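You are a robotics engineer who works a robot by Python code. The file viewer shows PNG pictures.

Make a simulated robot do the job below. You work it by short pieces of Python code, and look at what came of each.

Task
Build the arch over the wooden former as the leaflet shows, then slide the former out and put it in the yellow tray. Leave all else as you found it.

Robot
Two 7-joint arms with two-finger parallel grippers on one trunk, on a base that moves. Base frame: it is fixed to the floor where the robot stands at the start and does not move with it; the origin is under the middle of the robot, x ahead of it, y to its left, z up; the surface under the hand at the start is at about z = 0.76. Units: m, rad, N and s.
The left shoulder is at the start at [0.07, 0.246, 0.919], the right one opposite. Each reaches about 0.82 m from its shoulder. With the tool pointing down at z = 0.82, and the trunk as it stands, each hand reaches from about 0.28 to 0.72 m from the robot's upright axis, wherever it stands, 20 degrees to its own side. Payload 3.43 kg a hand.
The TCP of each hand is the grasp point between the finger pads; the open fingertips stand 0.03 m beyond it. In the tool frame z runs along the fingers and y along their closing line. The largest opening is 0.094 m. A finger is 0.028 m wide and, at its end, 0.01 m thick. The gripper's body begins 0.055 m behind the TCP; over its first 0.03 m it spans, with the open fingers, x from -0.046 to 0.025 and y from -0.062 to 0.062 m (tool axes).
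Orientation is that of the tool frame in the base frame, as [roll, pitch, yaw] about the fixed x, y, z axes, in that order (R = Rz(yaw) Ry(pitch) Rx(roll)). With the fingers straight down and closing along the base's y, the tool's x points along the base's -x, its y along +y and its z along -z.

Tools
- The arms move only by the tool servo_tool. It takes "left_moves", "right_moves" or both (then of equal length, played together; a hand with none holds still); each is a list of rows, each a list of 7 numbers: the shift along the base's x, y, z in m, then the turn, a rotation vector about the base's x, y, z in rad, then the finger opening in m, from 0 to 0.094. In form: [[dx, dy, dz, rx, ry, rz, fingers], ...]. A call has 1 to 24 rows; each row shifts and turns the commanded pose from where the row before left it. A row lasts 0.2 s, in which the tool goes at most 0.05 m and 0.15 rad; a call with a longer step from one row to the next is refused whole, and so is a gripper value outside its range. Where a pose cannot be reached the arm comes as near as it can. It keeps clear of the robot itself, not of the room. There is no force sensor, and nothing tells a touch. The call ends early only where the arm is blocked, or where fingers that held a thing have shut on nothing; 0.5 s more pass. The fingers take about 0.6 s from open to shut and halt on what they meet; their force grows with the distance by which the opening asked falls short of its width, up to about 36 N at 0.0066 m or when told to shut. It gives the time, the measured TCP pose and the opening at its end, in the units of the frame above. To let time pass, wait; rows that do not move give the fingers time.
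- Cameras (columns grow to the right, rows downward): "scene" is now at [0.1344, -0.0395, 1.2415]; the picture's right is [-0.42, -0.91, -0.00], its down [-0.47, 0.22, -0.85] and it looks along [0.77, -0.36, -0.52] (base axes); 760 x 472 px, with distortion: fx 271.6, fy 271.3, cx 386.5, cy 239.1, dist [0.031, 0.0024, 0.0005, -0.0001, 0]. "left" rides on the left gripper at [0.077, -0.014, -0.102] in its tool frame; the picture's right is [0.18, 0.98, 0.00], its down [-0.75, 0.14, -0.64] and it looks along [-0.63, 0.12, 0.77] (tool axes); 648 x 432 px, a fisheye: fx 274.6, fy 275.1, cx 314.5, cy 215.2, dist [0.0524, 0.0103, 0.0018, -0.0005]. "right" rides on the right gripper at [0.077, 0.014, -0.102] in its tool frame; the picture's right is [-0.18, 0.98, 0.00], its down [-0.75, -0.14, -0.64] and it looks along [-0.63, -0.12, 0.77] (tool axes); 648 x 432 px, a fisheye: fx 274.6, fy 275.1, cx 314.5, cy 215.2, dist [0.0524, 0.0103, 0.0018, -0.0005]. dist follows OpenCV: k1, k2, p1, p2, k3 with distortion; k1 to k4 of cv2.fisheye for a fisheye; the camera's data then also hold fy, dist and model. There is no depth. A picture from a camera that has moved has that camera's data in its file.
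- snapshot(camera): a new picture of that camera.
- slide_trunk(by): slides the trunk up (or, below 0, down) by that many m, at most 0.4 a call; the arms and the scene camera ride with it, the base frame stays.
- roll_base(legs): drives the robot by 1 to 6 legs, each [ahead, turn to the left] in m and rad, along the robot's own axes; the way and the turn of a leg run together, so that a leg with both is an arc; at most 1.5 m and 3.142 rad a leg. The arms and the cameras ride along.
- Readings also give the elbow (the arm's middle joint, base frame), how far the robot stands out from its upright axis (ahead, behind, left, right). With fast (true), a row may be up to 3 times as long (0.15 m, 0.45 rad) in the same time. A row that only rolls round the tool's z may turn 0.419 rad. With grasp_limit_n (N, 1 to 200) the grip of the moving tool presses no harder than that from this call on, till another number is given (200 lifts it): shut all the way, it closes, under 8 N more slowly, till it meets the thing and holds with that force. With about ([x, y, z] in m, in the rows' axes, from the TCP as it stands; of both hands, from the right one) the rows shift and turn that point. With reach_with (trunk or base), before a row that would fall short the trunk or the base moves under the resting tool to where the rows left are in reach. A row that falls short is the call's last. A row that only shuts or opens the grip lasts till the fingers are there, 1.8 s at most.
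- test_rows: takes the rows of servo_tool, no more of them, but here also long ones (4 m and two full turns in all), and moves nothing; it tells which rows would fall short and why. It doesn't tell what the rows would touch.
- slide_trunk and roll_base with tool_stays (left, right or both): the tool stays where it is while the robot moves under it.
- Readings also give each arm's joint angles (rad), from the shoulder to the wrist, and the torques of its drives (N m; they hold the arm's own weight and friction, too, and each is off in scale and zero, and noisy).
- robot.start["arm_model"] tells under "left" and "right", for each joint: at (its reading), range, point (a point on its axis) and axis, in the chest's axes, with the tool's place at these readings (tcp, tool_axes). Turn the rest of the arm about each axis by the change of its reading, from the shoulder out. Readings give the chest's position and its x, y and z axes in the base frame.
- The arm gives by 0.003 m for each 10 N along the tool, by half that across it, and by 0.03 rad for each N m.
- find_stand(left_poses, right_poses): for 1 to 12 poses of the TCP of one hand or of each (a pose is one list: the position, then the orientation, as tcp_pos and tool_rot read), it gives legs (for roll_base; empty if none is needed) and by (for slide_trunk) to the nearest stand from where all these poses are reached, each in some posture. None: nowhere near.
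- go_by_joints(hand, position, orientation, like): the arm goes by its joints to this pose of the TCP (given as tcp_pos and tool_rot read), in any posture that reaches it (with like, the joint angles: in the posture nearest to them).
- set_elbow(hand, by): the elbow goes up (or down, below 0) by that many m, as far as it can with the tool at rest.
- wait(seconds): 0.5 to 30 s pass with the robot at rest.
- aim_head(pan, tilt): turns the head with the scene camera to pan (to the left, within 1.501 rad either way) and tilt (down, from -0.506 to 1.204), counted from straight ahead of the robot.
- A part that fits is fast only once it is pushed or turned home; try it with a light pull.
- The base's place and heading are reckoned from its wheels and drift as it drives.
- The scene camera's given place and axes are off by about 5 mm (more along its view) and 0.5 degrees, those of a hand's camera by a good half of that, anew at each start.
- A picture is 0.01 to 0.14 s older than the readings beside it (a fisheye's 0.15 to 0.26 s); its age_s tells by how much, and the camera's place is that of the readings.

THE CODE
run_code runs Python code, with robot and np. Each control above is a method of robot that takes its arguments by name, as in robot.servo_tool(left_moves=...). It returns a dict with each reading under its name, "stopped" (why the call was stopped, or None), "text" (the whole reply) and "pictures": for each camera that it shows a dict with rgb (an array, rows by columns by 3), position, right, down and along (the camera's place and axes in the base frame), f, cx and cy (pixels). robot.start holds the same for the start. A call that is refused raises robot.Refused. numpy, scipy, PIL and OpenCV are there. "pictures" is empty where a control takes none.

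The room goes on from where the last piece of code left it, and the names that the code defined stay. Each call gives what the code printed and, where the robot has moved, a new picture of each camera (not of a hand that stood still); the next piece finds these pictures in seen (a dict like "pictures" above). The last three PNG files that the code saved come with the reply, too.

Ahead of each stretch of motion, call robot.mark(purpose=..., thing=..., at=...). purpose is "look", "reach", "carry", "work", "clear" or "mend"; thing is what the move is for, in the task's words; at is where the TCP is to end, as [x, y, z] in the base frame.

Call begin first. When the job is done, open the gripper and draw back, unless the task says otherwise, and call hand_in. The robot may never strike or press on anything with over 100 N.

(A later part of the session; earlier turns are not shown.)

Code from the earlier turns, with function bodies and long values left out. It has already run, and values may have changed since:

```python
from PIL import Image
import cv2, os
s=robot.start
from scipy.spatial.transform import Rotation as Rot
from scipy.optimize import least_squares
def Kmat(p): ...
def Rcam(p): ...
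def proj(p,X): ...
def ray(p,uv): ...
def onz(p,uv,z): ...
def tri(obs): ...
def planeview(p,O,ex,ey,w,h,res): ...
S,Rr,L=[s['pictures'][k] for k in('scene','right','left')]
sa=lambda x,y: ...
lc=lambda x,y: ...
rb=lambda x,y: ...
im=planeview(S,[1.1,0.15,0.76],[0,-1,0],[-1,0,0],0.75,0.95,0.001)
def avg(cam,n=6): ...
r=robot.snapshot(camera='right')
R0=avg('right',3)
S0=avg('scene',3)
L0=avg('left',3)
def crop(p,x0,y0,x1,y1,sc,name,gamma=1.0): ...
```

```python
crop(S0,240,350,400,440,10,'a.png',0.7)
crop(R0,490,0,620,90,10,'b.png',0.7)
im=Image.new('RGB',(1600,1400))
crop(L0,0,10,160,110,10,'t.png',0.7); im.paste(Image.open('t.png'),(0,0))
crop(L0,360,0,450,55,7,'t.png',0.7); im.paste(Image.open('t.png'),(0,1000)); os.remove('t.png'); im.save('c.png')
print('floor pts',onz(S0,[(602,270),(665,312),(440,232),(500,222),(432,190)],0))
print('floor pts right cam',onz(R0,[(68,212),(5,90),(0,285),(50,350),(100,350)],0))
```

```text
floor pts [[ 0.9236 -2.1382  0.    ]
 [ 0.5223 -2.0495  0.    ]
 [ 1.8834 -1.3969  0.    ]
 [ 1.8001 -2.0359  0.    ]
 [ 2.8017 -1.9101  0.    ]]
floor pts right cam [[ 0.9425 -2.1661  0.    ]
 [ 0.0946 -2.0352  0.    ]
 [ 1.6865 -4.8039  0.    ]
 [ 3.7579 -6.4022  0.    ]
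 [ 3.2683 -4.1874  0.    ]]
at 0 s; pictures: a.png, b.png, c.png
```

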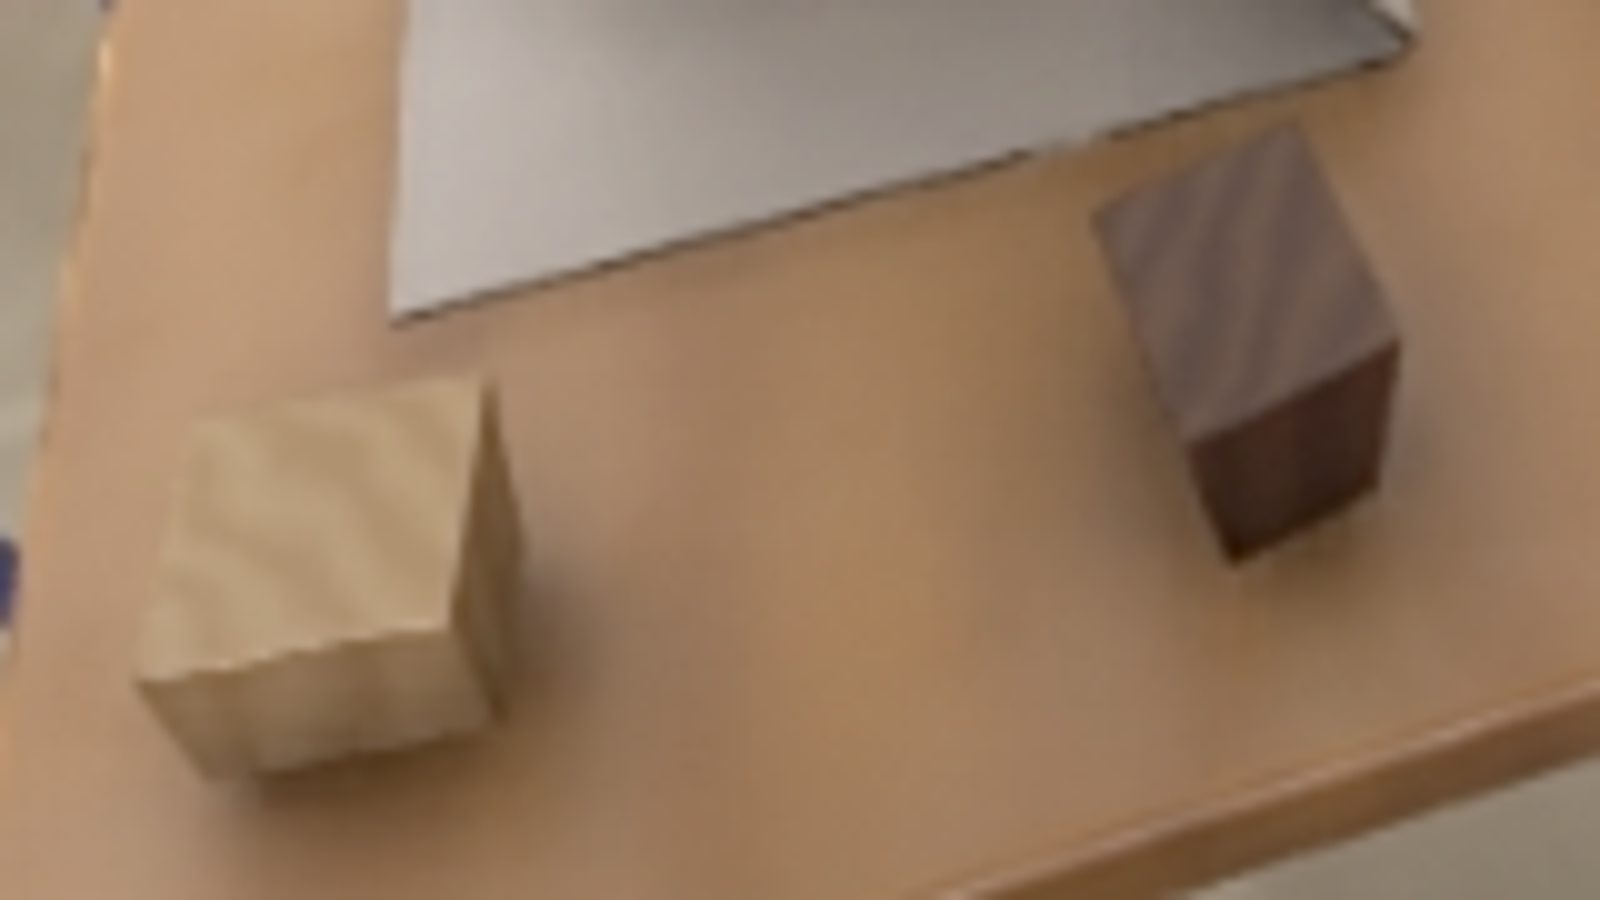

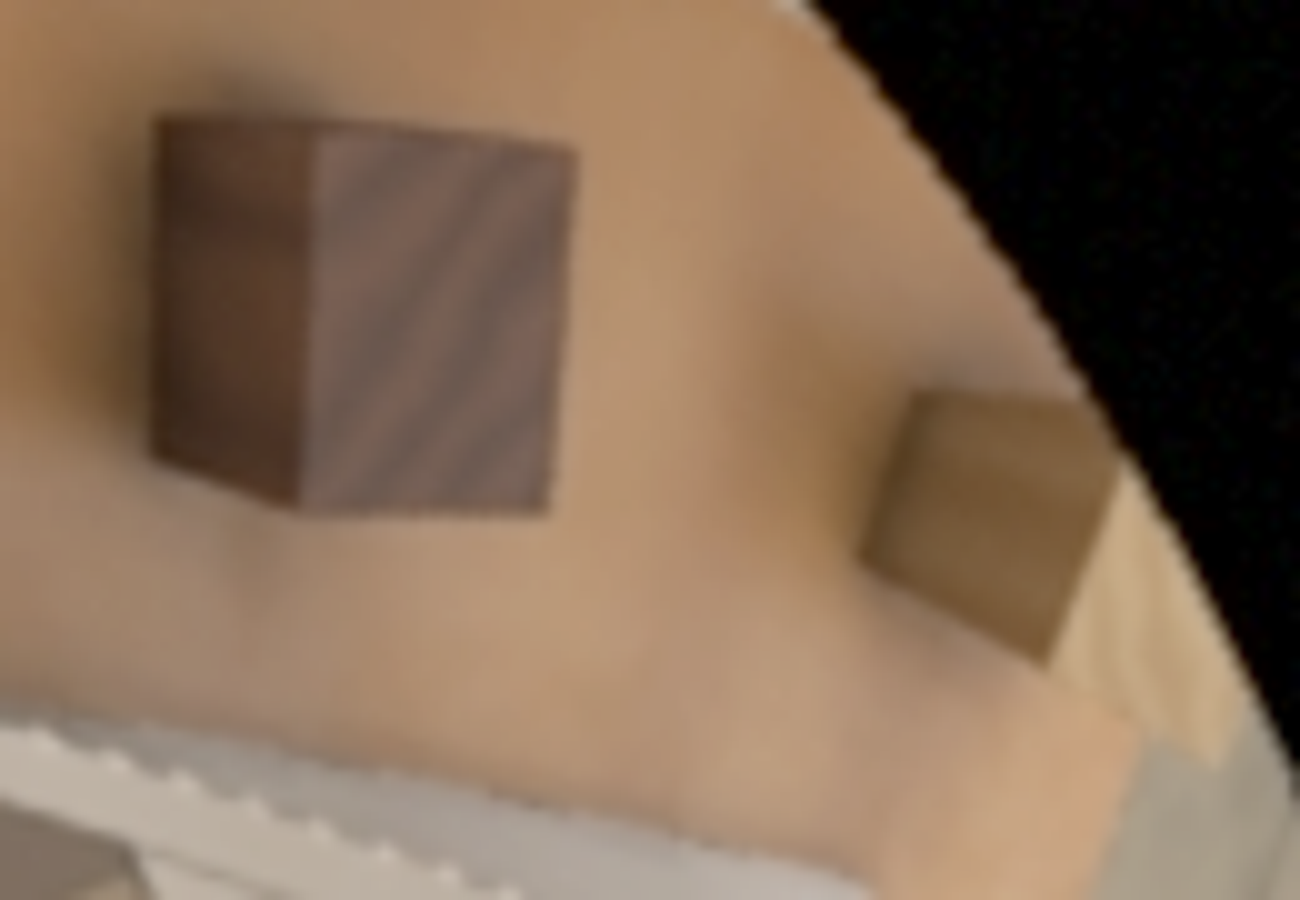

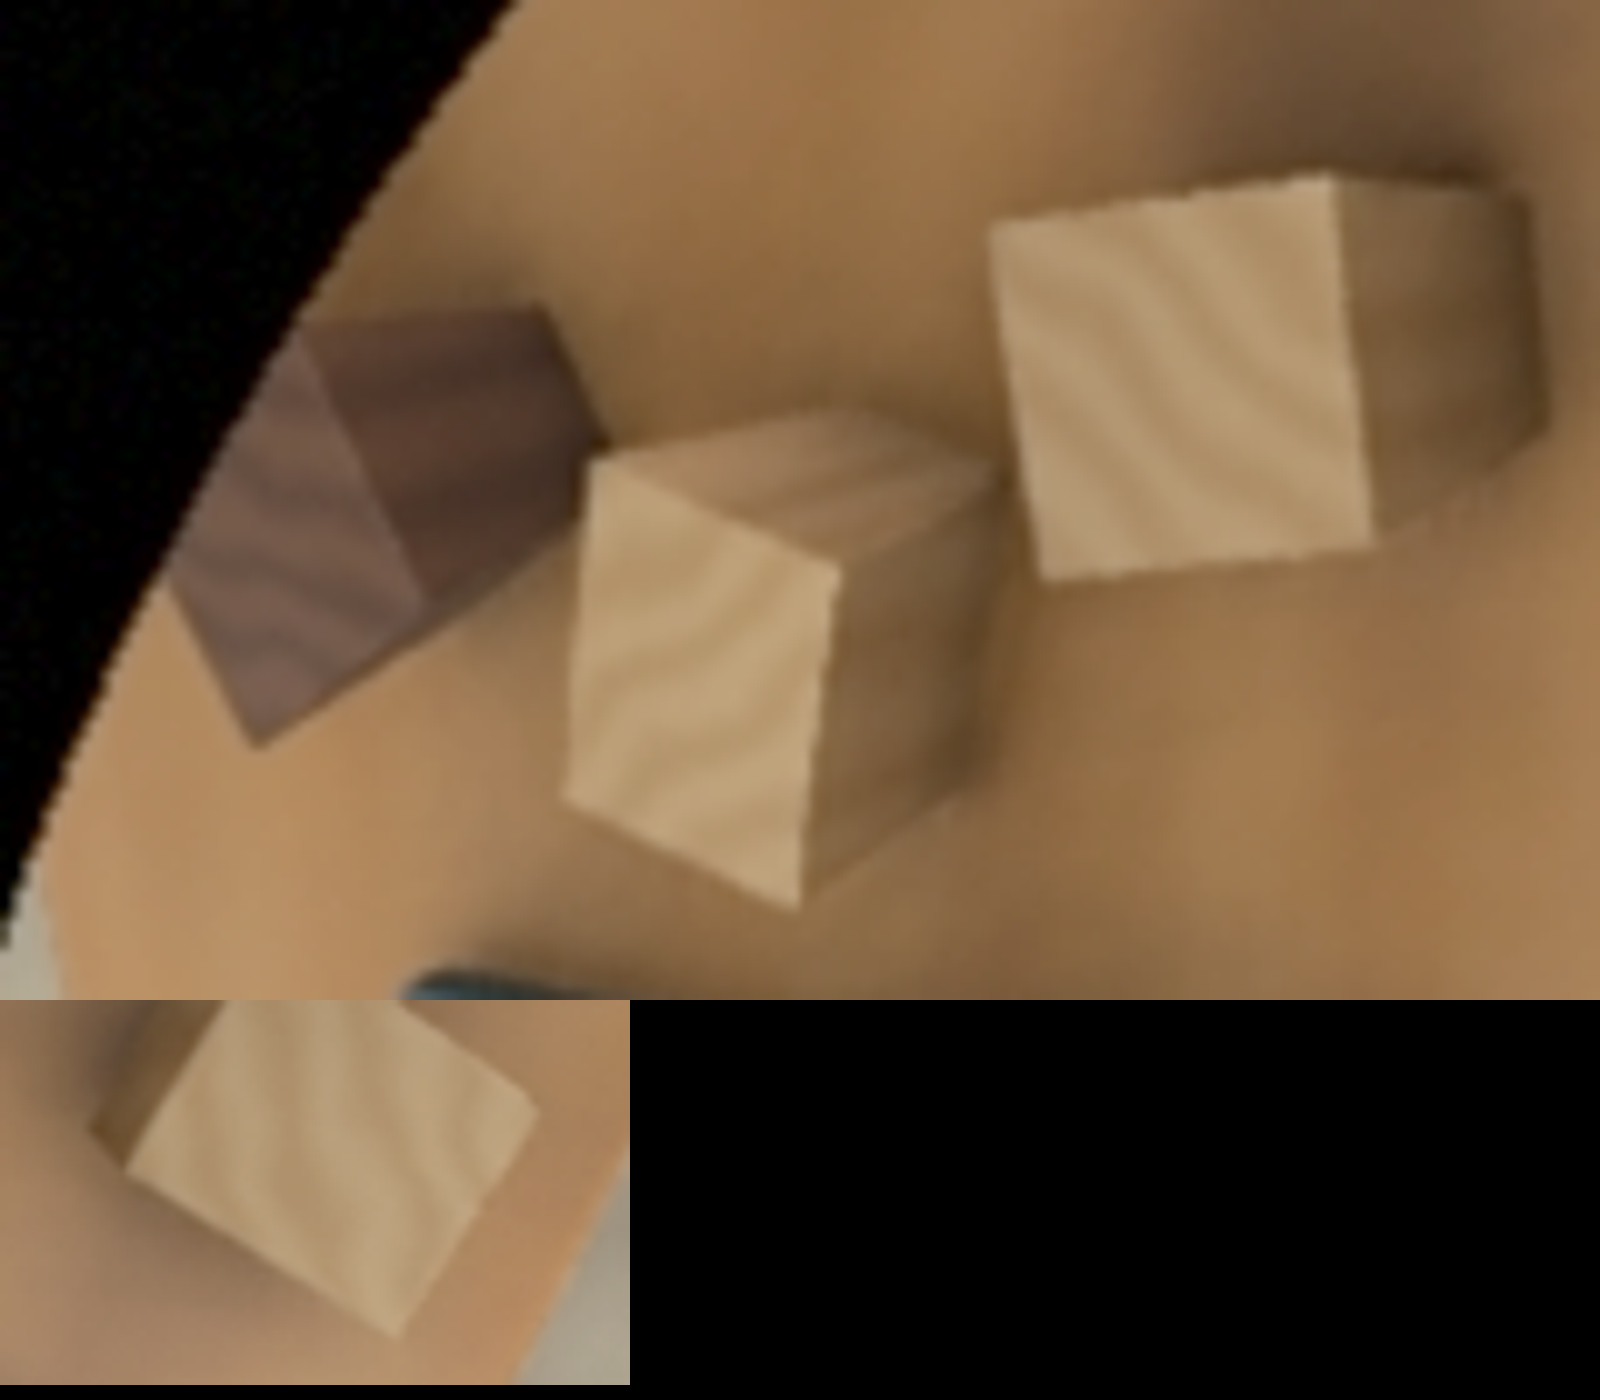

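```python
def cp(x0,y0,sc): return lambda pts:[(x0+x/sc-.5,y0+y/sc-.5) for x,y in pts]
r1=cp(200,0,6); s1=cp(385,270,10); s2=cp(240,350,10); r2=cp(490,0,10); l1=cp(0,10,10); l2=cp(360,-1000/7,7)
S0['cam']='scene';R0['cam']='right';L0['cam']='left'
OBS={ # block: list of (pic, top pts, bottom pts)
'L1':[(R0,r1([(243,286),(447,120),(578,303),(380,453)]),[]),(S0,s1([(1308,495),(1238,632),(1042,522),(1128,407)]),s1([(1160,755)]))],
'D1':[(R0,r1([(115,632),(335,630),(342,820),(127,812)]),r1([(178,598),(373,603)])),(S0,s1([(1255,265),(1085,287),(1000,175),(1165,152)]),s1([(1203,375),(1035,393),(980,305)]))],
'D2':[(R0,r1([(470,810),(655,688),(762,845),(583,952)]),r1([(672,648)])),(S0,s1([(902,197),(812,293),(667,220),(755,127)]),s1([(768,407),(667,355)])),(L0,l1([(258,752),(430,607)]),l1([(543,303),(612,440)]))],
'L2':[(R0,r1([(922,742),(1110,778),(1048,976),(870,940)]),[]),(S0,s1([(582,300),(410,308),(375,177),(540,170)]),[]),(L0,l1([(593,455),(843,568),(800,913),(562,800)]),l1([(1003,463)]))],
'L3':[(R0,r1([(1237,587),(1453,545),(1465,722),(1258,768)]),r1([(1187,563),(1380,522)])),(S0,s1([(400,465),(230,542),(132,428),(295,350)]),s1([(207,655)])),(L0,l1([(988,222),(1333,172),(1377,547),(1043,583)]),l1([(1530,197),(1550,430)]))],
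'D3':[(R0,r1([(1243,177),(1473,110),(1521,315),(1303,383)]),r1([(1193,195),(1232,325)])),(S0,s1([(590,752),(425,878),(282,738),(440,618)]),s1([(388,990),(292,882)]))],
'K':[(R0,r1([(888,170),(1110,127)]),[]),(S0,s1([(875,670),(722,757),(897,938),(1050,848)]),s1([(722,875),(885,1062),(990,1005)]))],
'D4':[(R0,r2([(315,120),(580,152),(549,517),(300,517)]),r2([(157,115),(150,458)])),(S0,s2([(1092,212),(1295,117),(1402,338),(1190,443)]),s2([(1232,568),(1380,492)]))],
'L4':[(R0,r2([(1045,668),(1215,770)]),r2([(860,557),(917,390)])),(S0,s2([(135,682),(450,622),(487,367),(200,420)]),s2([(503,720),(208,783)])),(L0,l2([(124,1170),(398,1339),(541,1106)]),l2([(87,1128)]))],
}
CAL={k:np.zeros(6) for k in('scene','left','right')}
def corr(p,c=None):
    if c is None: c=CAL[p['cam']]
    R=Rcam(p); q=dict(p); q['position']=p['position']+R@c[:3]
    R2=R@Rot.from_rotvec(c[3:6]).as_matrix(); q['right'],q['down'],q['along']=R2.T; return q
def bverts(dim): # block frame: origin at the centre of the narrow face, x across (wedge), y depth, z up
    D,Wt,Wb,H=dim
    sg=np.array([[-1,-1],[1,-1],[1,1],[-1,1]])
    return np.r_[np.c_[sg*[Wt/2,D/2],np.full(4,H)],np.c_[sg*[Wb/2,D/2],np.zeros(4)]]
def bworld(b,dim,z0): # b: x,y,angle of the depth axis
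    return bverts(dim)@Rot.from_euler('z',b[2]-np.pi/2).as_matrix().T+[b[0],b[1],z0]
names=list(OBS)
init={}
for n in names:
    o=[o for o in OBS[n] if o[0] is S0][0]; P=onz(S0,o[1],0.805)
    e1=P[1]-P[0]+P[2]-P[3]; e2=P[2]-P[1]+P[3]-P[0]
    e=e1 if np.linalg.norm(e1)>np.linalg.norm(e2) else e2
    init[n]=[*P.mean(0)[:2],np.arctan2(e[1],e[0])%np.pi]; print(n,np.round(init[n],3),np.linalg.norm(e1)/2,np.linalg.norm(e2)/2)
SIG={'scene':np.r_[.004,.004,.007,[.007]*3],'left':np.r_[.002,.002,.004,[.004]*3],'right':np.r_[.002,.002,.004,[.004]*3]}
def unpack(x): return {k:x[6*i:6*i+6] for i,k in enumerate(CAL)},x[18],x[19:23],{n:x[23+3*i:26+3*i] for i,n in enumerate(names)}
def bres(V,obs,cal):
    out=[]
    for p,t,b in obs:
        uv=proj(corr(p,cal[p['cam']]),V)
        for pts,U in((t,uv[:4]),(b,uv[4:])):
            for q in pts:
                d=U-q; out+=list(d[np.argmin((d**2).sum(1))])
    return np.array(out)
def res(x):
    cal,z0,dim,B=unpack(x)
    return np.concatenate([bres(bworld(B[n],dim,z0),OBS[n],cal)/0.35 for n in names]+[cal[k]/SIG[k] for k in cal])
x0=np.r_[np.zeros(18),0.765,0.05,0.042,0.03,0.04,np.concatenate([init[n] for n in names])]
f=least_squares(res,x0,loss='soft_l1',x_scale=0.01)
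cal,z0,dim,B0=unpack(f.x); sd=np.sqrt(np.diag(np.linalg.inv(f.jac.T@f.jac)))
print(cal,z0,dim,sd[18:26]); print('rms',np.sqrt(np.mean(f.fun**2))*.35)
for n in names:
    g=least_squares(lambda y:bres(bworld(y[:3],y[3:],z0),OBS[n],cal),np.r_[B0[n],dim],x_scale=0.01)
    print(n,B0[n][:2],np.degrees(B0[n][2]).round(1),'own dims',g.x[3:],np.abs(g.fun).max().round(2))
CAL.update(cal)
```

```text
L1 [ 0.39  -0.422  2.002] 0.04359797184067047 0.038498071408238216
D1 [ 0.461 -0.477  1.324] 0.04221656116711029 0.03875855907678811
D2 [ 0.497 -0.407  1.984] 0.04344613450432701 0.037342836686323176
L2 [ 0.519 -0.336  2.764] 0.039493899792325 0.04379246344009287
L3 [ 0.484 -0.26   1.666] 0.042867234768962134 0.037176374053550516
D3 [ 0.406 -0.252  1.809] 0.04346527039293544 0.0381345275530101
K [ 0.361 -0.321  0.086] 0.03822554268331717 0.043275361680329166
D4 [ 0.397 -0.12   0.035] 0.037653233857109954 0.04404705430477794
L4 [0.422 0.022 1.308] 0.04373372829863398 0.038564149864337795
{'scene': array([ 0.0018,  0.001 , -0.0058,  0.0002,  0.0063, -0.0019]), 'left': array([-0.0001, -0.0012,  0.0025, -0.0006,  0.0014,  0.001 ]), 'right': array([ 0.0006,  0.0019, -0.0011, -0.0004,  0.0003,  0.0009])} 0.7648431477955848 [0.0443 0.0388 0.0268 0.0401] [0.0045 0.0004 0.0004 0.0004 0.0005 0.0026 0.0026 0.0084]
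rms 0.4440699539914416
L1 [ 0.3836 -0.4271] 114.2 own dims [0.0449 0.0386 0.0284 0.0404] 0.68
D1 [ 0.4549 -0.483 ] 74.9 own dims [0.0432 0.0388 0.0274 0.0406] 0.95
D2 [ 0.4919 -0.4131] 113.4 own dims [0.0443 0.0391 0.0232 0.0405] 2.45
L2 [ 0.5127 -0.341 ] 159.3 own dims [0.0451 0.0394 0.0229 0.0403] 0.63
L3 [ 0.4791 -0.2642] 95.1 own dims [0.0443 0.0387 0.0267 0.04  ] 1.1
D3 [ 0.4004 -0.2564] 103.1 own dims [0.0439 0.0385 0.0274 0.0398] 0.62
K [ 0.3551 -0.3257] 4.1 own dims [0.0443 0.0386 0.0259 0.0399] 0.6
D4 [ 0.3909 -0.1232] 1.6 own dims [0.0445 0.0385 0.0272 0.0404] 0.95
L4 [0.4157 0.0199] 74.6 own dims [0.0443 0.0387 0.0268 0.0404] 0.47
at 0 s; pictures: none, as the robot has not moved
```

```python
Sc,Rc_,Lc=corr(S0),corr(R0),corr(L0)
Pb=tri([(Sc,s2([(1415,48)])[0]),(Lc,lc(617,38)),(Rc_,rb(190,118))]);Pt=tri([(Sc,sa(175,360)),(Lc,lc(1295,555))]);Pk=tri([(Sc,s2([(390,322)])[0]),(Lc,lc(1124,197)),(Rc_,rb(588,195))])
print(Pb,Pt,Pk,sep='\n')
T=onz(Sc,[sa(1366,783),sa(640,18),sa(150,300),sa(20,1100),sa(280,1115)],z0);print(T)
s3=cp(335,190,10)
BP=onz(Sc,s3([(503,1022),(1180,888),(735,293),(235,362)]),z0+0.01);print('plate',BP)
eu=T[1]-T[0];eu/=np.linalg.norm(eu);ev=np.cross([0,0,1],eu);T0=T[0]*[1,1,0];print(np.degrees(np.arctan2(eu[1],eu[0])))
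tt=lambda X:(np.atleast_2d(X)-T0)@np.array([eu,ev,[0,0,1]]).T
print('plate',tt(BP));print('leaflet',tt([Pb[0],Pt[0],Pk[0]]))
for n in names: print(n,tt([*B0[n][:2],z0]),np.degrees(B0[n][2]-np.arctan2(eu[1],eu[0])))
dn=Pb[0]-Pt[0];Lh=np.linalg.norm(dn);dn/=Lh
im=np.vstack([planeview(c,Pt[0]-0.01*eu-0.01*dn,eu,dn,0.66,Lh+0.02,0.0005) for c in(Sc,Rc_)])
Image.fromarray(im).save('a.png')
crop(S0,225,150,345,300,8,'b.png',0.7);crop(S0,445,120,575,260,8,'c.png',0.7)
AM={h:{k:np.array(v) for k,v in s['arm_model'][h].items()} for h in('left','right')}
def fk(h,q,full=False):
    m=AM[h];R=np.eye(3);t=np.zeros(3);P=[];A=[]
    for i in range(7):
        a=m['axis'][i]/np.linalg.norm(m['axis'][i]);p=m['point'][i]
        P.append(R@p+t);A.append(R@a)
        Ri=Rot.from_rotvec(a*(q[i]-m['at'][i])).as_matrix();t=t+R@(p-Ri@p);R=R@Ri
    x=R@m['tcp']+t;Rt=R@m['tool_axes'].T
    return (x,Rt,np.array(P),np.array(A)) if full else (x,Rt)
```

```text
(array([ 0.4432, -0.1782,  0.7672]), [array([ 0.1, -0.5]), array([ 0.9, -0.3]), array([-0.3, -0.2])])
(array([ 0.4656, -0.0296,  1.0274]), [array([-0.3, -0.2]), array([-1.1, -1.4])])
(array([0.4724, 0.0108, 0.7654]), [array([ 0.2, -0.1]), array([0.4, 0.1]), array([-0.1, -0.1])])
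[[ 0.2722 -0.498   0.7648]
 [ 1.4603 -0.689   0.7648]
 [ 0.9699 -0.0098  0.7648]
 [ 0.4012  0.08    0.7648]
 [ 0.3539 -0.0055  0.7648]]
plate [[ 0.5946 -0.2568  0.7748]
 [ 0.5658 -0.4434  0.7748]
 [ 0.9218 -0.5059  0.7748]
 [ 0.9495 -0.3157  0.7748]]
-9.132947176826935
plate [[0.28   0.2894 0.7748]
 [0.2811 0.1005 0.7748]
 [0.6426 0.0953 0.7748]
 [0.6397 0.2876 0.7748]]
leaflet [[0.118  0.3429 0.7672]
 [0.1166 0.4932 1.0274]
 [0.1168 0.5341 0.7654]]
L1 [[0.0987 0.0877 0.7648]] 123.28555005486113
D1 [[0.1779 0.0439 0.7648]] 84.00145689155154
D2 [[0.2034 0.1187 0.7648]] 122.56277837294614
L2 [[0.2124 0.1932 0.7648]] 168.43077967180596
L3 [[0.1671 0.2637 0.7648]] 104.27385065805609
D3 [[0.0882 0.2589 0.7648]] 112.23936034622406
K [[0.0544 0.1833 0.7648]] 13.226789829262671
D4 [[0.0576 0.3889 0.7648]] 10.6946074228554
L4 [[0.0595 0.5342 0.7648]] 83.71950069347433
at 0 s; pictures: a.png, b.png, c.png
```

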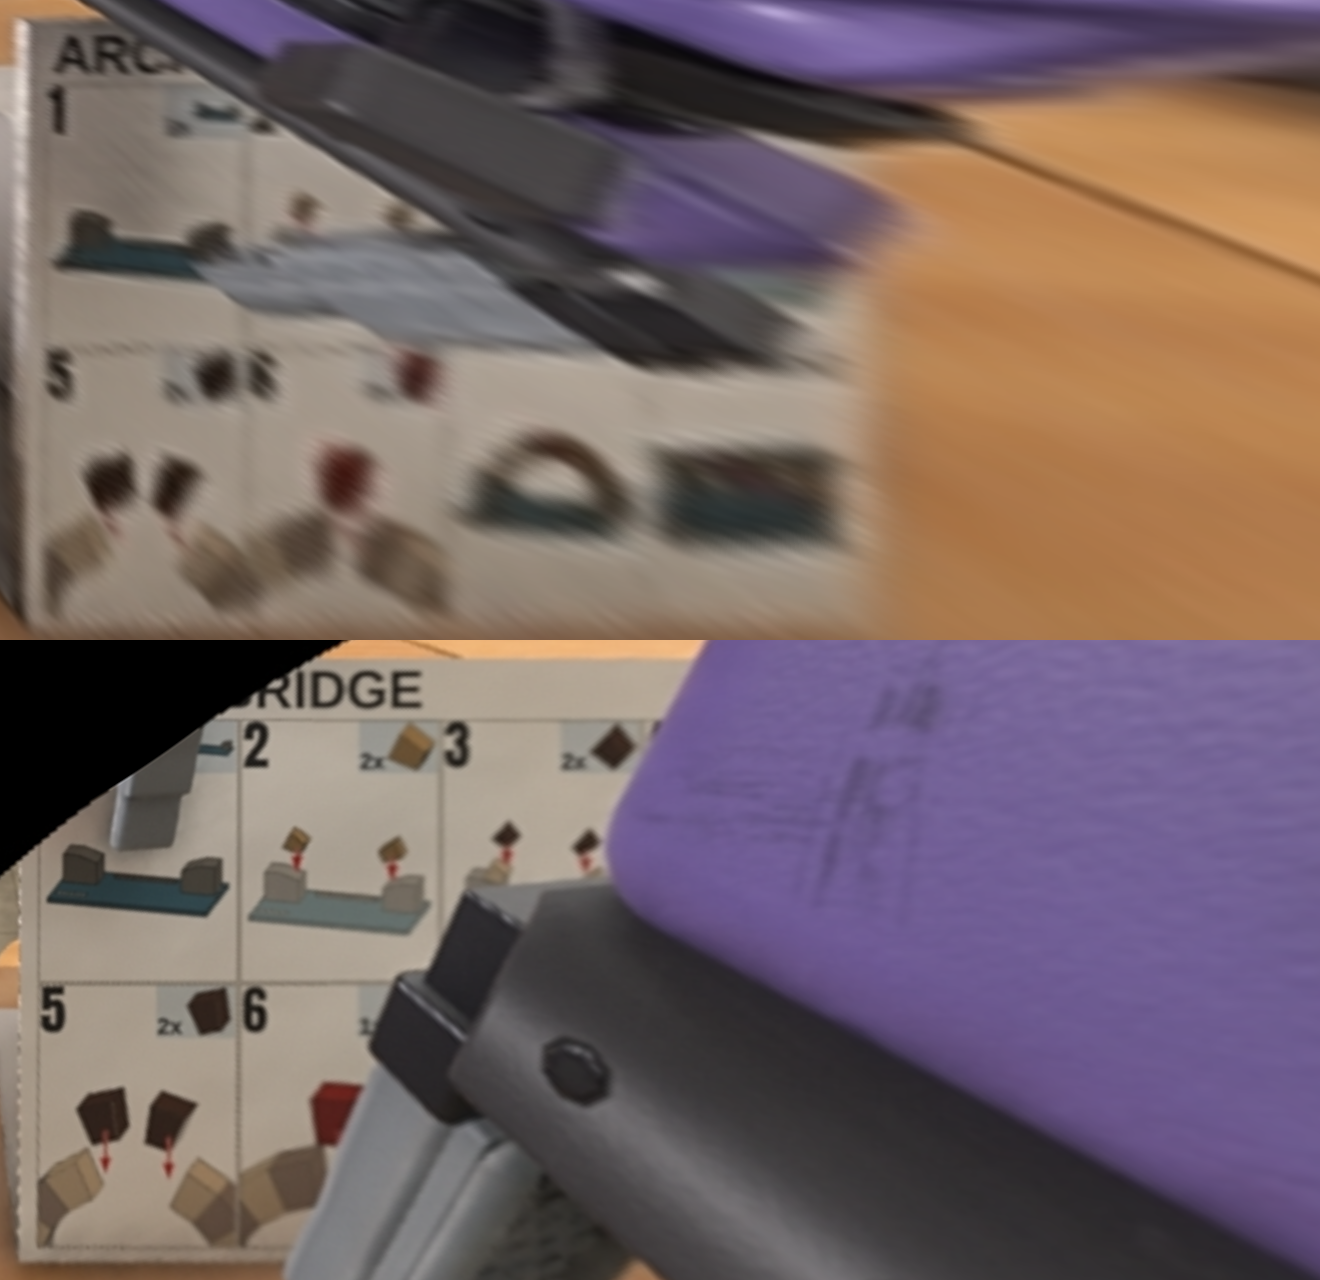

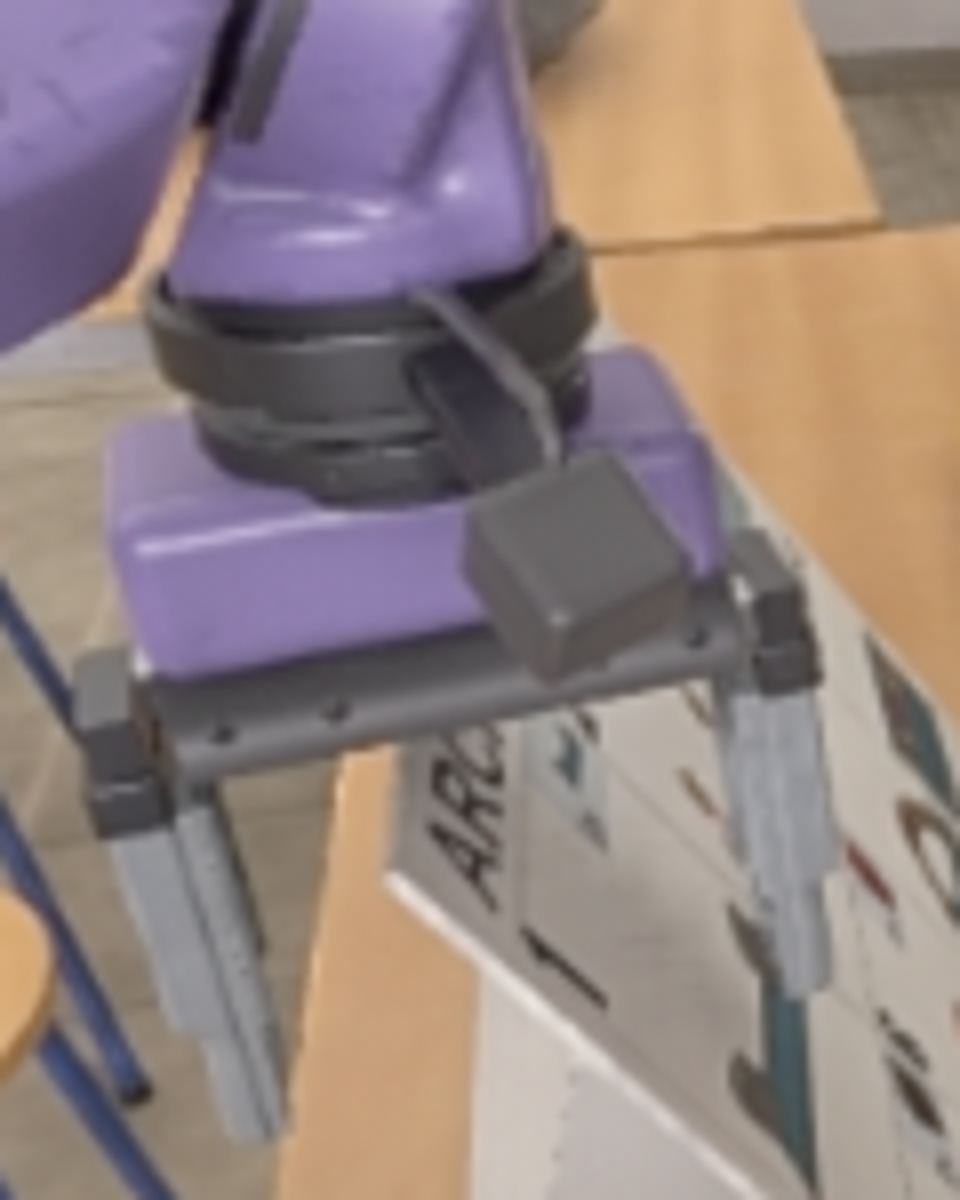

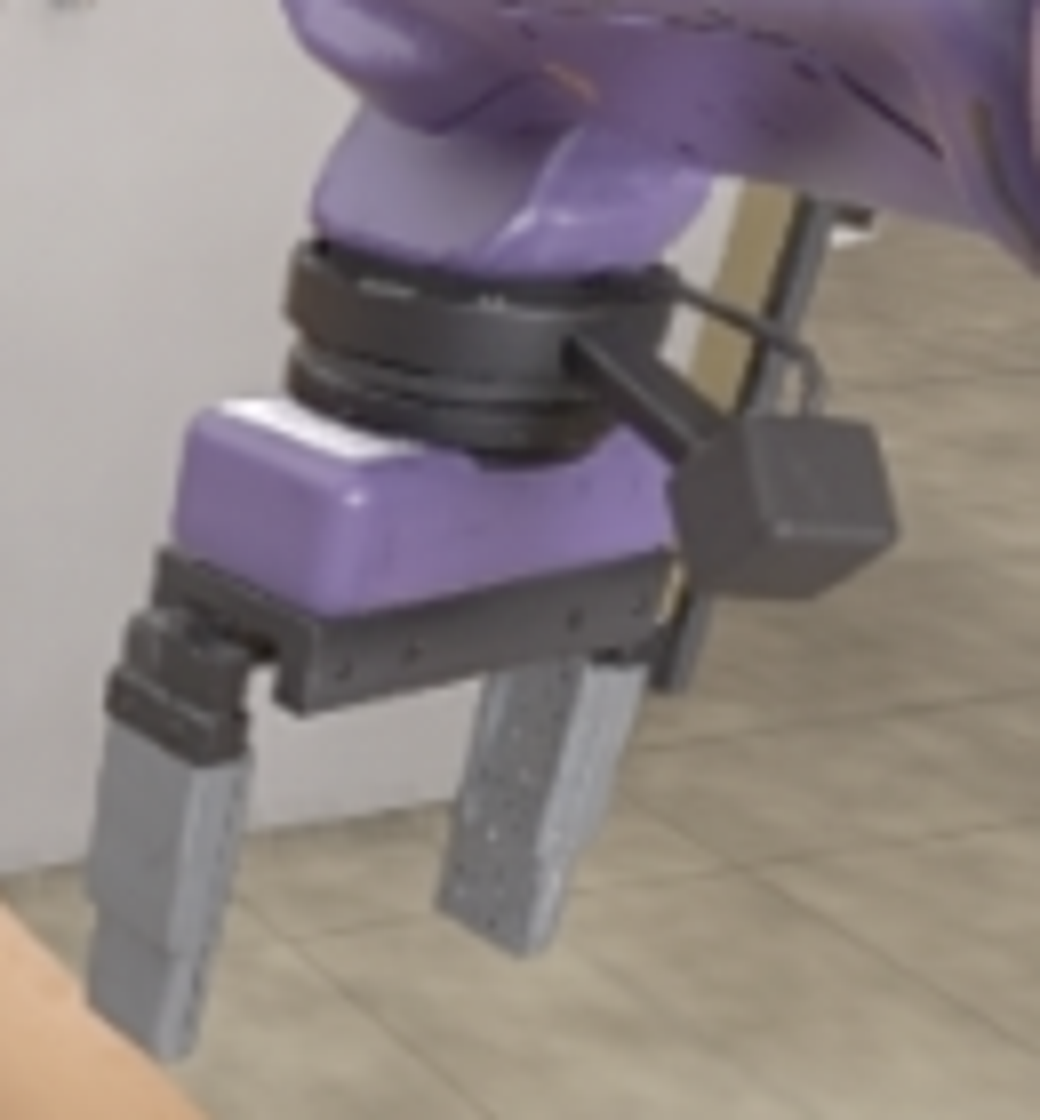

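```python
def ikstep(h,q,x,R,it=30):
    lo,hi=AM[h]['range'].T;q=np.array(q,float)
    for _ in range(it):
        xc,Rc,P,A=fk(h,q,True)
        e=np.r_[x-xc,0.3*Rot.from_matrix(R@Rc.T).as_rotvec()]
        if np.linalg.norm(e)<2e-4:break
        J=np.r_[np.cross(A,xc-P).T,0.3*A.T];free=np.ones(7,bool)
        for k in range(3):
            Jf=J*free;dq=Jf.T@np.linalg.solve(Jf@Jf.T+1e-4*np.eye(6),e)
            dq*=min(1,0.3/np.abs(dq).max())
            bad=((q+dq<lo+.02)|(q+dq>hi-.02))&free
            if not bad.any():break
            free&=~bad
        q=np.clip(q+dq,lo+.005,hi-.005)
    return q,np.linalg.norm(e)
def toolR(xaz,lean=0.):
    # tool x at azimuth xaz (deg); lean>0: the hand's body leans toward the tool's +x (camera) side
    a=np.radians(xaz);b=np.radians(lean);xh=np.array([np.cos(a),np.sin(a),0]);up=np.array([0,0,1.])
    z=-(np.cos(b)*up+np.sin(b)*xh);x=np.cos(b)*xh-np.sin(b)*up
    return np.array([x,np.cross(z,x),z]).T
def sim(h,q,seq,chest,n=12,pr=True):
    # seq of (label,pos,xaz,lean) in the robot's axes
    for a,b in zip(seq[:-1],seq[1:]):
        worst=0
        for t in np.linspace(0,1,n+1)[1:]:
            x=np.array(a[1])*(1-t)+np.array(b[1])*t
            q,e=ikstep(h,q,x-[0,0,chest],toolR(a[2]*(1-t)+b[2]*t,a[3]*(1-t)+b[3]*t));worst=max(worst,e)
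        if pr and (b[0] or worst>1e-3): print(b[0].ljust(6),np.round(q,2),'err %.4f %.4f'%(worst,e),'elbow',np.round(fk(h,q,True)[2][3]+[0,0,chest],2))
    return q
qL=np.array(s['left_joint angles']);qR=np.array(s['right_joint angles'])
for dz in(0.12,0.22):
  for az,ln in((164.6,30),(344.6,-30)):
    print(dz,az)
    sim('left',qL,[('',[.511,-.051,.983+dz],180,0),('via',[.39,.02,1.06],az,ln/2),('L4',[.402,.024,.808],az,ln)],.919+dz)
print(robot.test_rows(left_moves=[[0,0,0.1,0,0,0,.094],[-.12,.07,0,0,0,-.27,.07],[0.01,0,-.27,-.14,-.5,0,.07]])['text'])
```

```text
0.12 164.6
via    [ 2.33  0.5   1.46  1.95  1.5   1.77 -2.54] err 0.0002 0.0002 elbow [0.27 0.36 1.22]
L4     [ 1.95  0.44  1.05  2.28  0.67  1.3  -1.76] err 0.0000 0.0000 elbow [0.33 0.35 1.13]
0.12 344.6
via    [2.35 0.5  1.44 1.95 1.52 1.75 0.6 ] err 0.0000 0.0000 elbow [0.26 0.36 1.23]
L4     [1.98 0.43 1.03 2.28 0.69 1.27 1.4 ] err 0.0000 0.0000 elbow [0.33 0.34 1.13]
0.22 164.6
via    [ 2.18  0.51  1.36  2.11  1.36  1.57 -2.32] err 0.0000 0.0000 elbow [0.29 0.36 1.29]
L4     [ 1.74  0.34  0.9   2.14  0.39  1.24 -1.6 ] err 0.0000 0.0000 elbow [0.35 0.32 1.17]
0.22 344.6
via    [2.17 0.51 1.37 2.11 1.35 1.58 0.82] err 0.0000 0.0000 elbow [0.29 0.36 1.28]
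L4     [1.73 0.34 0.9  2.14 0.39 1.24 1.54] err 0.0000 0.0000 elbow [0.35 0.32 1.16]
left hand would fall short: row 1, 2 (row 1: joint 7 at its end (1 is at the shoulder); short by 0.091 m and 0.0 rad; another posture of the arm reaches the last pose; with reach_with the robot looks for a place from which the rows are in reach)
at 0 s; pictures: scene
```

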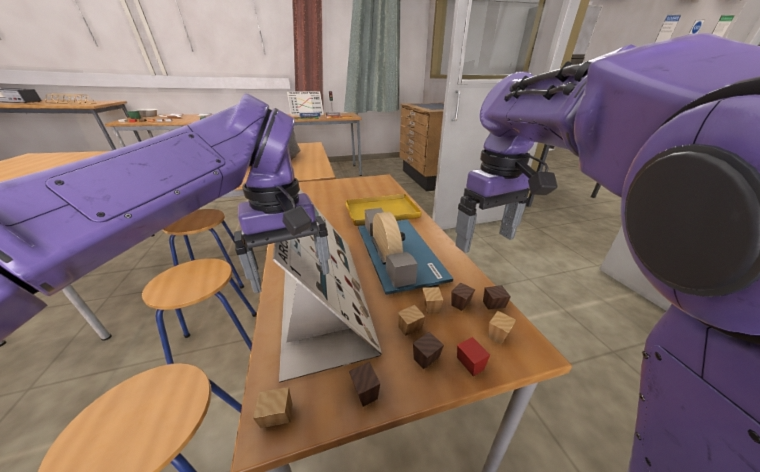

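```python
tha=np.arctan2(eu[1],eu[0])
BT={n:(*tt([*B0[n][:2],z0])[0][:2],np.degrees(B0[n][2]-tha)) for n in names}
def plan(ur,vr,dz):
    rf=lambda u,v,z:[v-vr,-(u-ur),z]
    seq=[('',[.511,-.051,.983+dz],180,0),('',[.39,.02,1.06],164.6,15),('L4',[.402,.024,.808],164.6,30),('',[.39,.024,.9],164.6,30),('carry',[.40,.2,.98],270,-10)]
    def place(k,lp):
        th=(k-5)*16.67;t=np.radians(th);u=.461+.135*np.sin(t);z=.8+.135*np.cos(t)
        return [('',rf(u,.24,1.0),270,lp+th),('P%d'%k,rf(u,.24,z),270,lp+th),('',rf(u,.24,1.0),270,lp+th)]
    def pick(n,lp):
        u,v,a=BT[n];az=270+a-90
        return [('',rf(u,v,.95),az,lp),(n,rf(u,v,.81),az,lp),('',rf(u,v,.95),az,lp)]
    seq+=place(1,30)
    for n,k,lp in(('L3',9,-33),('D4',2,22),('D3',8,-22),('L2',3,0),('L1',7,-10),('D2',4,0),('D1',6,0),('K',5,0)): seq+=pick(n,lp)+place(k,lp)
    sim('left',qL,seq,.919+dz,n=6)
plan(0.50,-0.24,0.22)
```

```text
L4     [ 1.75  0.32  0.88  2.14  0.4   1.22 -1.58] err 0.0000 0.0000 elbow [0.35 0.32 1.17]
carry  [ 1.97  1.17  1.24  2.23  1.32  1.63 -1.05] err 0.0001 0.0000 elbow [0.2  0.5  1.18]
P1     [ 1.49  1.04  1.28  1.82  1.77  0.98 -1.34] err 0.0000 0.0000 elbow [0.24 0.48 1.12]
L3     [ 1.47  1.25  1.21  1.59  1.88  1.01 -1.58] err 0.0000 0.0000 elbow [0.19 0.51 1.12]
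       [ 1.73 -0.36  1.4   0.86  0.41  2.75 -1.61] err 0.0069 0.0069 elbow [0.33 0.12 1.18]
P9     [ 1.27 -0.36  1.57  0.8   0.    2.59 -1.49] err 0.0128 0.0128 elbow [0.32 0.12 1.06]
       [ 1.7  -0.36  1.44  0.86  0.27  2.84 -1.7 ] err 0.0102 0.0062 elbow [0.33 0.12 1.17]
D4     [ 1.61  0.95  1.03  1.23  1.33  0.88 -2.83] err 0.0000 0.0000 elbow [0.26 0.47 1.13]
P2     [ 1.64  0.96  1.25  1.87  1.6   1.1  -1.12] err 0.0000 0.0000 elbow [0.26 0.47 1.14]
D3     [ 1.6   1.31  1.09  1.55  1.68  1.09 -1.45] err 0.0000 0.0000 elbow [0.17 0.52 1.13]
P8     [ 1.74 -0.34  1.02  0.98  1.22  2.01 -1.03] err 0.0000 0.0000 elbow [0.33 0.13 1.17]
L2     [1.64 1.15 1.08 1.99 1.02 1.38 0.27] err 0.0000 0.0000 elbow [0.21 0.5  1.13]
P3     [ 1.61  0.95  1.34  1.88  1.65  1.08 -1.1 ] err 0.0000 0.0000 elbow [0.26 0.46 1.14]
L1     [ 1.81  1.89  0.9   2.22  0.97  1.33 -0.99] err 0.0000 0.0000 elbow [0.01 0.53 1.11]
P7     [ 1.75 -0.11  1.19  1.22  1.09  2.03 -0.98] err 0.0000 0.0000 elbow [0.35 0.19 1.18]
D2     [ 1.63  1.38  1.04  2.25  0.86  1.42 -0.48] err 0.0000 0.0000 elbow [0.15 0.53 1.13]
P4     [ 1.67  0.72  1.38  1.84  1.36  1.38 -0.89] err 0.0002 0.0002 elbow [0.31 0.42 1.16]
       [ 1.42  1.7   1.72  2.41  1.02  1.95 -1.59] err 0.0460 0.0460 elbow [0.06 0.54 1.14]
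D1     [ 0.53  1.69  2.02  2.47  0.78  1.33 -1.16] err 0.0450 0.0000 elbow [0.08 0.54 1.15]
       [ 0.76  1.8   2.34  2.47  1.16  1.75 -1.49] err 0.0332 0.0332 elbow [0.05 0.53 1.19]
       [ 1.5   0.13  1.77  1.43  0.2   2.75 -1.5 ] err 0.0168 0.0001 elbow [0.36 0.25 1.13]
P6     [ 1.32  0.13  1.78  1.44  0.12  2.63 -1.42] err 0.0002 0.0002 elbow [0.35 0.25 1.07]
       [ 2.74  1.24  0.2   1.94  1.25  1.5  -2.75] err 0.0565 0.0565 elbow [0.14 0.52 1.22]
K      [ 2.43  1.18  0.11  1.83  1.47  1.04 -2.82] err 0.0000 0.0000 elbow [0.17 0.51 1.21]
       [ 2.94  0.97 -0.15  1.94  1.7   1.24 -2.98] err 0.0080 0.0080 elbow [0.13 0.49 1.29]
P5     [ 2.28  0.1   0.71  1.69  2.1   1.08 -0.89] err 0.0002 0.0002 elbow [0.3  0.26 1.31]
at 0 s; pictures: none, as the robot has not moved
```

```python
def plan(ur,vr,dz):
    rf=lambda u,v,z:[v-vr,-(u-ur),z]
    def place(k,lp,az=270):
        th=(k-5)*16.67;t=np.radians(th);u=.461+.135*np.sin(t);z=.8+.135*np.cos(t);l=lp+th*(1 if az==270 else -1)
        return [('',rf(u,.24,z+.07),az,l),('P%d'%k,rf(u,.24,z),az,l),('',rf(u,.24,z+.07),az,l)]
    def pick(n,lp):
        u,v,a=BT[n];az=270+a-90
        return [('',rf(u,v,.9),az,lp),(n,rf(u,v,.81),az,lp),('',rf(u,v,.9),az,lp)]
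    seq=[('',[.511,-.051,.983+dz],180,0),('',[.39,.02,1.06],164.6,15),('L4',[.402,.024,.808],164.6,30),('',[.39,.024,.9],164.6,30),('carry',[.42,.2,1.0],270,-30)]
    seq+=place(1,30)
    for n,k,lp in(('D4',2,25),('D3',8,-28),('L2',3,0),('L3',7,-12),('D2',4,0),('D1',6,0),('K',5,0)): seq+=pick(n,lp)+place(k,lp)
    sim('left',qL,seq,.919+dz,n=6)
    seq=[('',[.44,-.389,1.0045+dz],180,0),('L1',[.372,-.432,.808],204,30),('',[.372,-.432,.9],204,30),('carry',[.42,-.15,1.0],90,-30)]+place(9,30,90)
    seq+=[('park',rf(.8,.15,1.0),45,-40),('knob',rf(.461,.18,.83),0,-40),('out',rf(.461,.11,.83),0,-40),('tray',rf(.75,.17,.83),45,-40)]
    print('right');sim('right',qR,seq,.919+dz,n=6)
plan(0.52,-0.28,0.20)
```

```text
L4     [ 1.8   0.34  0.91  2.18  0.45  1.23 -1.6 ] err 0.0000 0.0000 elbow [0.35 0.32 1.16]
carry  [ 1.94  1.3   1.32  2.13  1.66  1.46 -1.23] err 0.0001 0.0000 elbow [0.17 0.52 1.15]
P1     [ 1.56  0.99  1.27  1.66  1.87  1.09 -1.48] err 0.0002 0.0002 elbow [0.25 0.47 1.11]
       [ 2.17  0.81  0.42  1.23  1.69  0.77 -2.8 ] err 0.0657 0.0657 elbow [0.26 0.45 1.21]
D4     [ 1.67  0.82  0.89  1.02  1.6   0.8  -2.98] err 0.0626 0.0000 elbow [0.28 0.44 1.12]
       [ 1.94  0.87  0.78  1.16  1.57  0.95 -2.98] err 0.0047 0.0047 elbow [0.27 0.45 1.17]
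P2     [ 1.94  0.81  0.92  1.72  1.9   1.05 -1.28] err 0.0002 0.0002 elbow [0.28 0.44 1.18]
D3     [ 1.8   1.16  0.82  1.32  2.08  1.09 -1.72] err 0.0000 0.0000 elbow [0.21 0.5  1.13]
P8     [ 1.9  -0.33  0.82  0.97  1.63  1.76 -1.07] err 0.0002 0.0002 elbow [0.33 0.13 1.19]
L2     [2.11 0.9  0.54 1.85 1.48 1.09 0.22] err 0.0000 0.0000 elbow [0.25 0.46 1.2 ]
P3     [ 1.92  0.83  0.99  1.72  2.03  1.01 -1.32] err 0.0002 0.0002 elbow [0.28 0.44 1.18]
L3     [ 1.9   0.95  0.73  1.48  1.77  1.08 -1.36] err 0.0000 0.0000 elbow [0.25 0.47 1.16]
P7     [ 2.   -0.22  0.84  1.13  1.65  1.73 -1.06] err 0.0002 0.0002 elbow [0.33 0.16 1.22]
D2     [ 2.3   1.1   0.35  2.13  1.27  1.12 -0.47] err 0.0000 0.0000 elbow [0.19 0.5  1.19]
P4     [ 2.06  0.58  0.94  1.69  1.86  1.15 -1.07] err 0.0002 0.0002 elbow [0.3  0.38 1.22]
D1     [ 2.58  1.98  0.25  2.36  0.46  1.92 -1.67] err 0.0000 0.0000 elbow [0.04 0.52 1.01]
P6     [ 2.03 -0.01  0.93  1.32  1.59  1.67 -1.01] err 0.0002 0.0002 elbow [0.34 0.22 1.23]
       [ 2.73  0.87 -0.11  1.79  1.82  1.04 -2.92] err 0.0391 0.0391 elbow [0.17 0.47 1.28]
K      [ 2.3   1.14  0.29  1.66  1.54  1.13 -2.97] err 0.0352 0.0000 elbow [0.18 0.51 1.18]
       [ 2.75  1.01 -0.04  1.75  1.68  1.2  -2.97] err 0.0359 0.0359 elbow [0.16 0.49 1.25]
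P5     [ 2.26  0.13  0.69  1.55  2.1   1.18 -1.06] err 0.0002 0.0002 elbow [0.31 0.26 1.29]
right
L1     [ 2.95  0.95 -0.73  2.18  0.69 -0.07 -2.14] err 0.0000 0.0000 elbow [ 0.12 -0.49  1.26]
carry  [ 2.87 -0.27 -0.11  2.14  1.33 -1.24  1.22] err 0.0000 0.0000 elbow [ 0.17 -0.17  1.38]
P9     [ 2.23 -0.26 -0.02  1.65  1.48 -1.03  1.09] err 0.0002 0.0002 elbow [ 0.31 -0.17  1.27]
park   [ 2.92 -0.08 -0.45  2.34  1.56 -0.99  1.18] err 0.0000 0.0000 elbow [ 0.16 -0.24  1.4 ]
knob   [ 2.49 -0.36  0.43  1.92  2.82 -0.01  0.79] err 0.1276 0.1276 elbow [ 0.25 -0.13  1.31]
out    [ 2.72 -0.36  0.57  2.15  2.82 -0.    0.91] err 0.1421 0.1421 elbow [ 0.2  -0.13  1.35]
tray   [ 2.3  -0.14 -0.28  2.22  2.3  -1.04  0.64] err 0.1109 0.0000 elbow [ 0.3  -0.21  1.29]
at 0 s; pictures: none, as the robot has not moved
```

```python
ST=dict(s)
def upd(r):
    global ST
    ST={**ST,**{k:v for k,v in r.items() if k!='pictures'}}
    if r.get('stopped'): print('STOPPED',r['stopped'])
    return r
def pose(h): return np.array(ST[h+'_tcp_pos'],float),Rot.from_euler('xyz',ST[h+'_tool_rot']).as_matrix()
robot.mark(purpose='reach',thing='light arch block',at=[0.511,-0.051,1.183])
r=upd(robot.slide_trunk(by=0.2));print(r['text']);print({k:v for k,v in r.items() if k not in('text','pictures')})
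```

```text
time: 3.0
left_tcp_pos: [0.5109, -0.0501, 1.1821]
left_tool_rot: [-3.141, -0.002, -3.14]
left_finger_gap: 0.0941
left_joint angles: [2.257, -0.077, 1.255, 0.888, 1.56, 2.175, -2.981]
left_joint torques: [15.0, 6.9, 6.3, -3.83, -0.02, 0.17, -0.29]
left_elbow: [0.2988, 0.1974, 1.2933]
right_tcp_pos: [0.4402, -0.389, 1.204]
right_tool_rot: [3.141, 0.0, 3.141]
right_finger_gap: 0.0941
right_joint angles: [2.96, -0.127, -0.531, 1.58, 0.75, -1.772, 0.019]
right_joint torques: [10.02, -2.64, -2.64, -8.62, 0.05, 0.06, 0.11]
right_elbow: [0.1444, -0.2247, 1.3978]
trunk travel left (down, up): [-0.699, 0.141]
robot x, y, heading: [-0.0027, -0.0006, -0.001]
stands out: [0.568, 0.272, 0.309, 0.451]
chest position: [0.0001, 0.0005, 1.1196]
chest axes: [[1.0, 0.0, -0.0004], [0.0, 1.0, 0.0002], [0.0004, -0.0002, 1.0]]
head pan, tilt: [-0.436, 0.548]
{'stopped': None, 'time': 3.0, 'left_tcp_pos': [0.5109, -0.0501, 1.1821], 'left_tool_rot': [-3.141, -0.002, -3.14], 'left_finger_gap': 0.0941, 'left_joint angles': [2.257, -0.077, 1.255, 0.888, 1.56, 2.175, -2.981], 'left_joint torques': [15.0, 6.9, 6.3, -3.83, -0.02, 0.17, -0.29], 'left_elbow': [0.2988, 0.1974, 1.2933], 'right_tcp_pos': [0.4402, -0.389, 1.204], 'right_tool_rot': [3.141, 0.0, 3.141], 'right_finger_gap': 0.0941, 'right_joint angles': [2.96, -0.127, -0.531, 1.58, 0.75, -1.772, 0.019], 'right_joint torques': [10.02, -2.64, -2.64, -8.62, 0.05, 0.06, 0.11], 'right_elbow': [0.1444, -0.2247, 1.3978], 'trunk travel left (down, up)': [-0.699, 0.141], 'robot x, y, heading': [-0.0027, -0.0006, -0.001], 'stands out': [0.568, 0.272, 0.309, 0.451], 'chest position': [0.0001, 0.0005, 1.1196], 'chest axes': [[1.0, 0.0, -0.0004], [0.0, 1.0, 0.0002], [0.0004, -0.0002, 1.0]], 'head pan, tilt': [-0.436, 0.548]}
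at 3 s; pictures: scene, right, left
```

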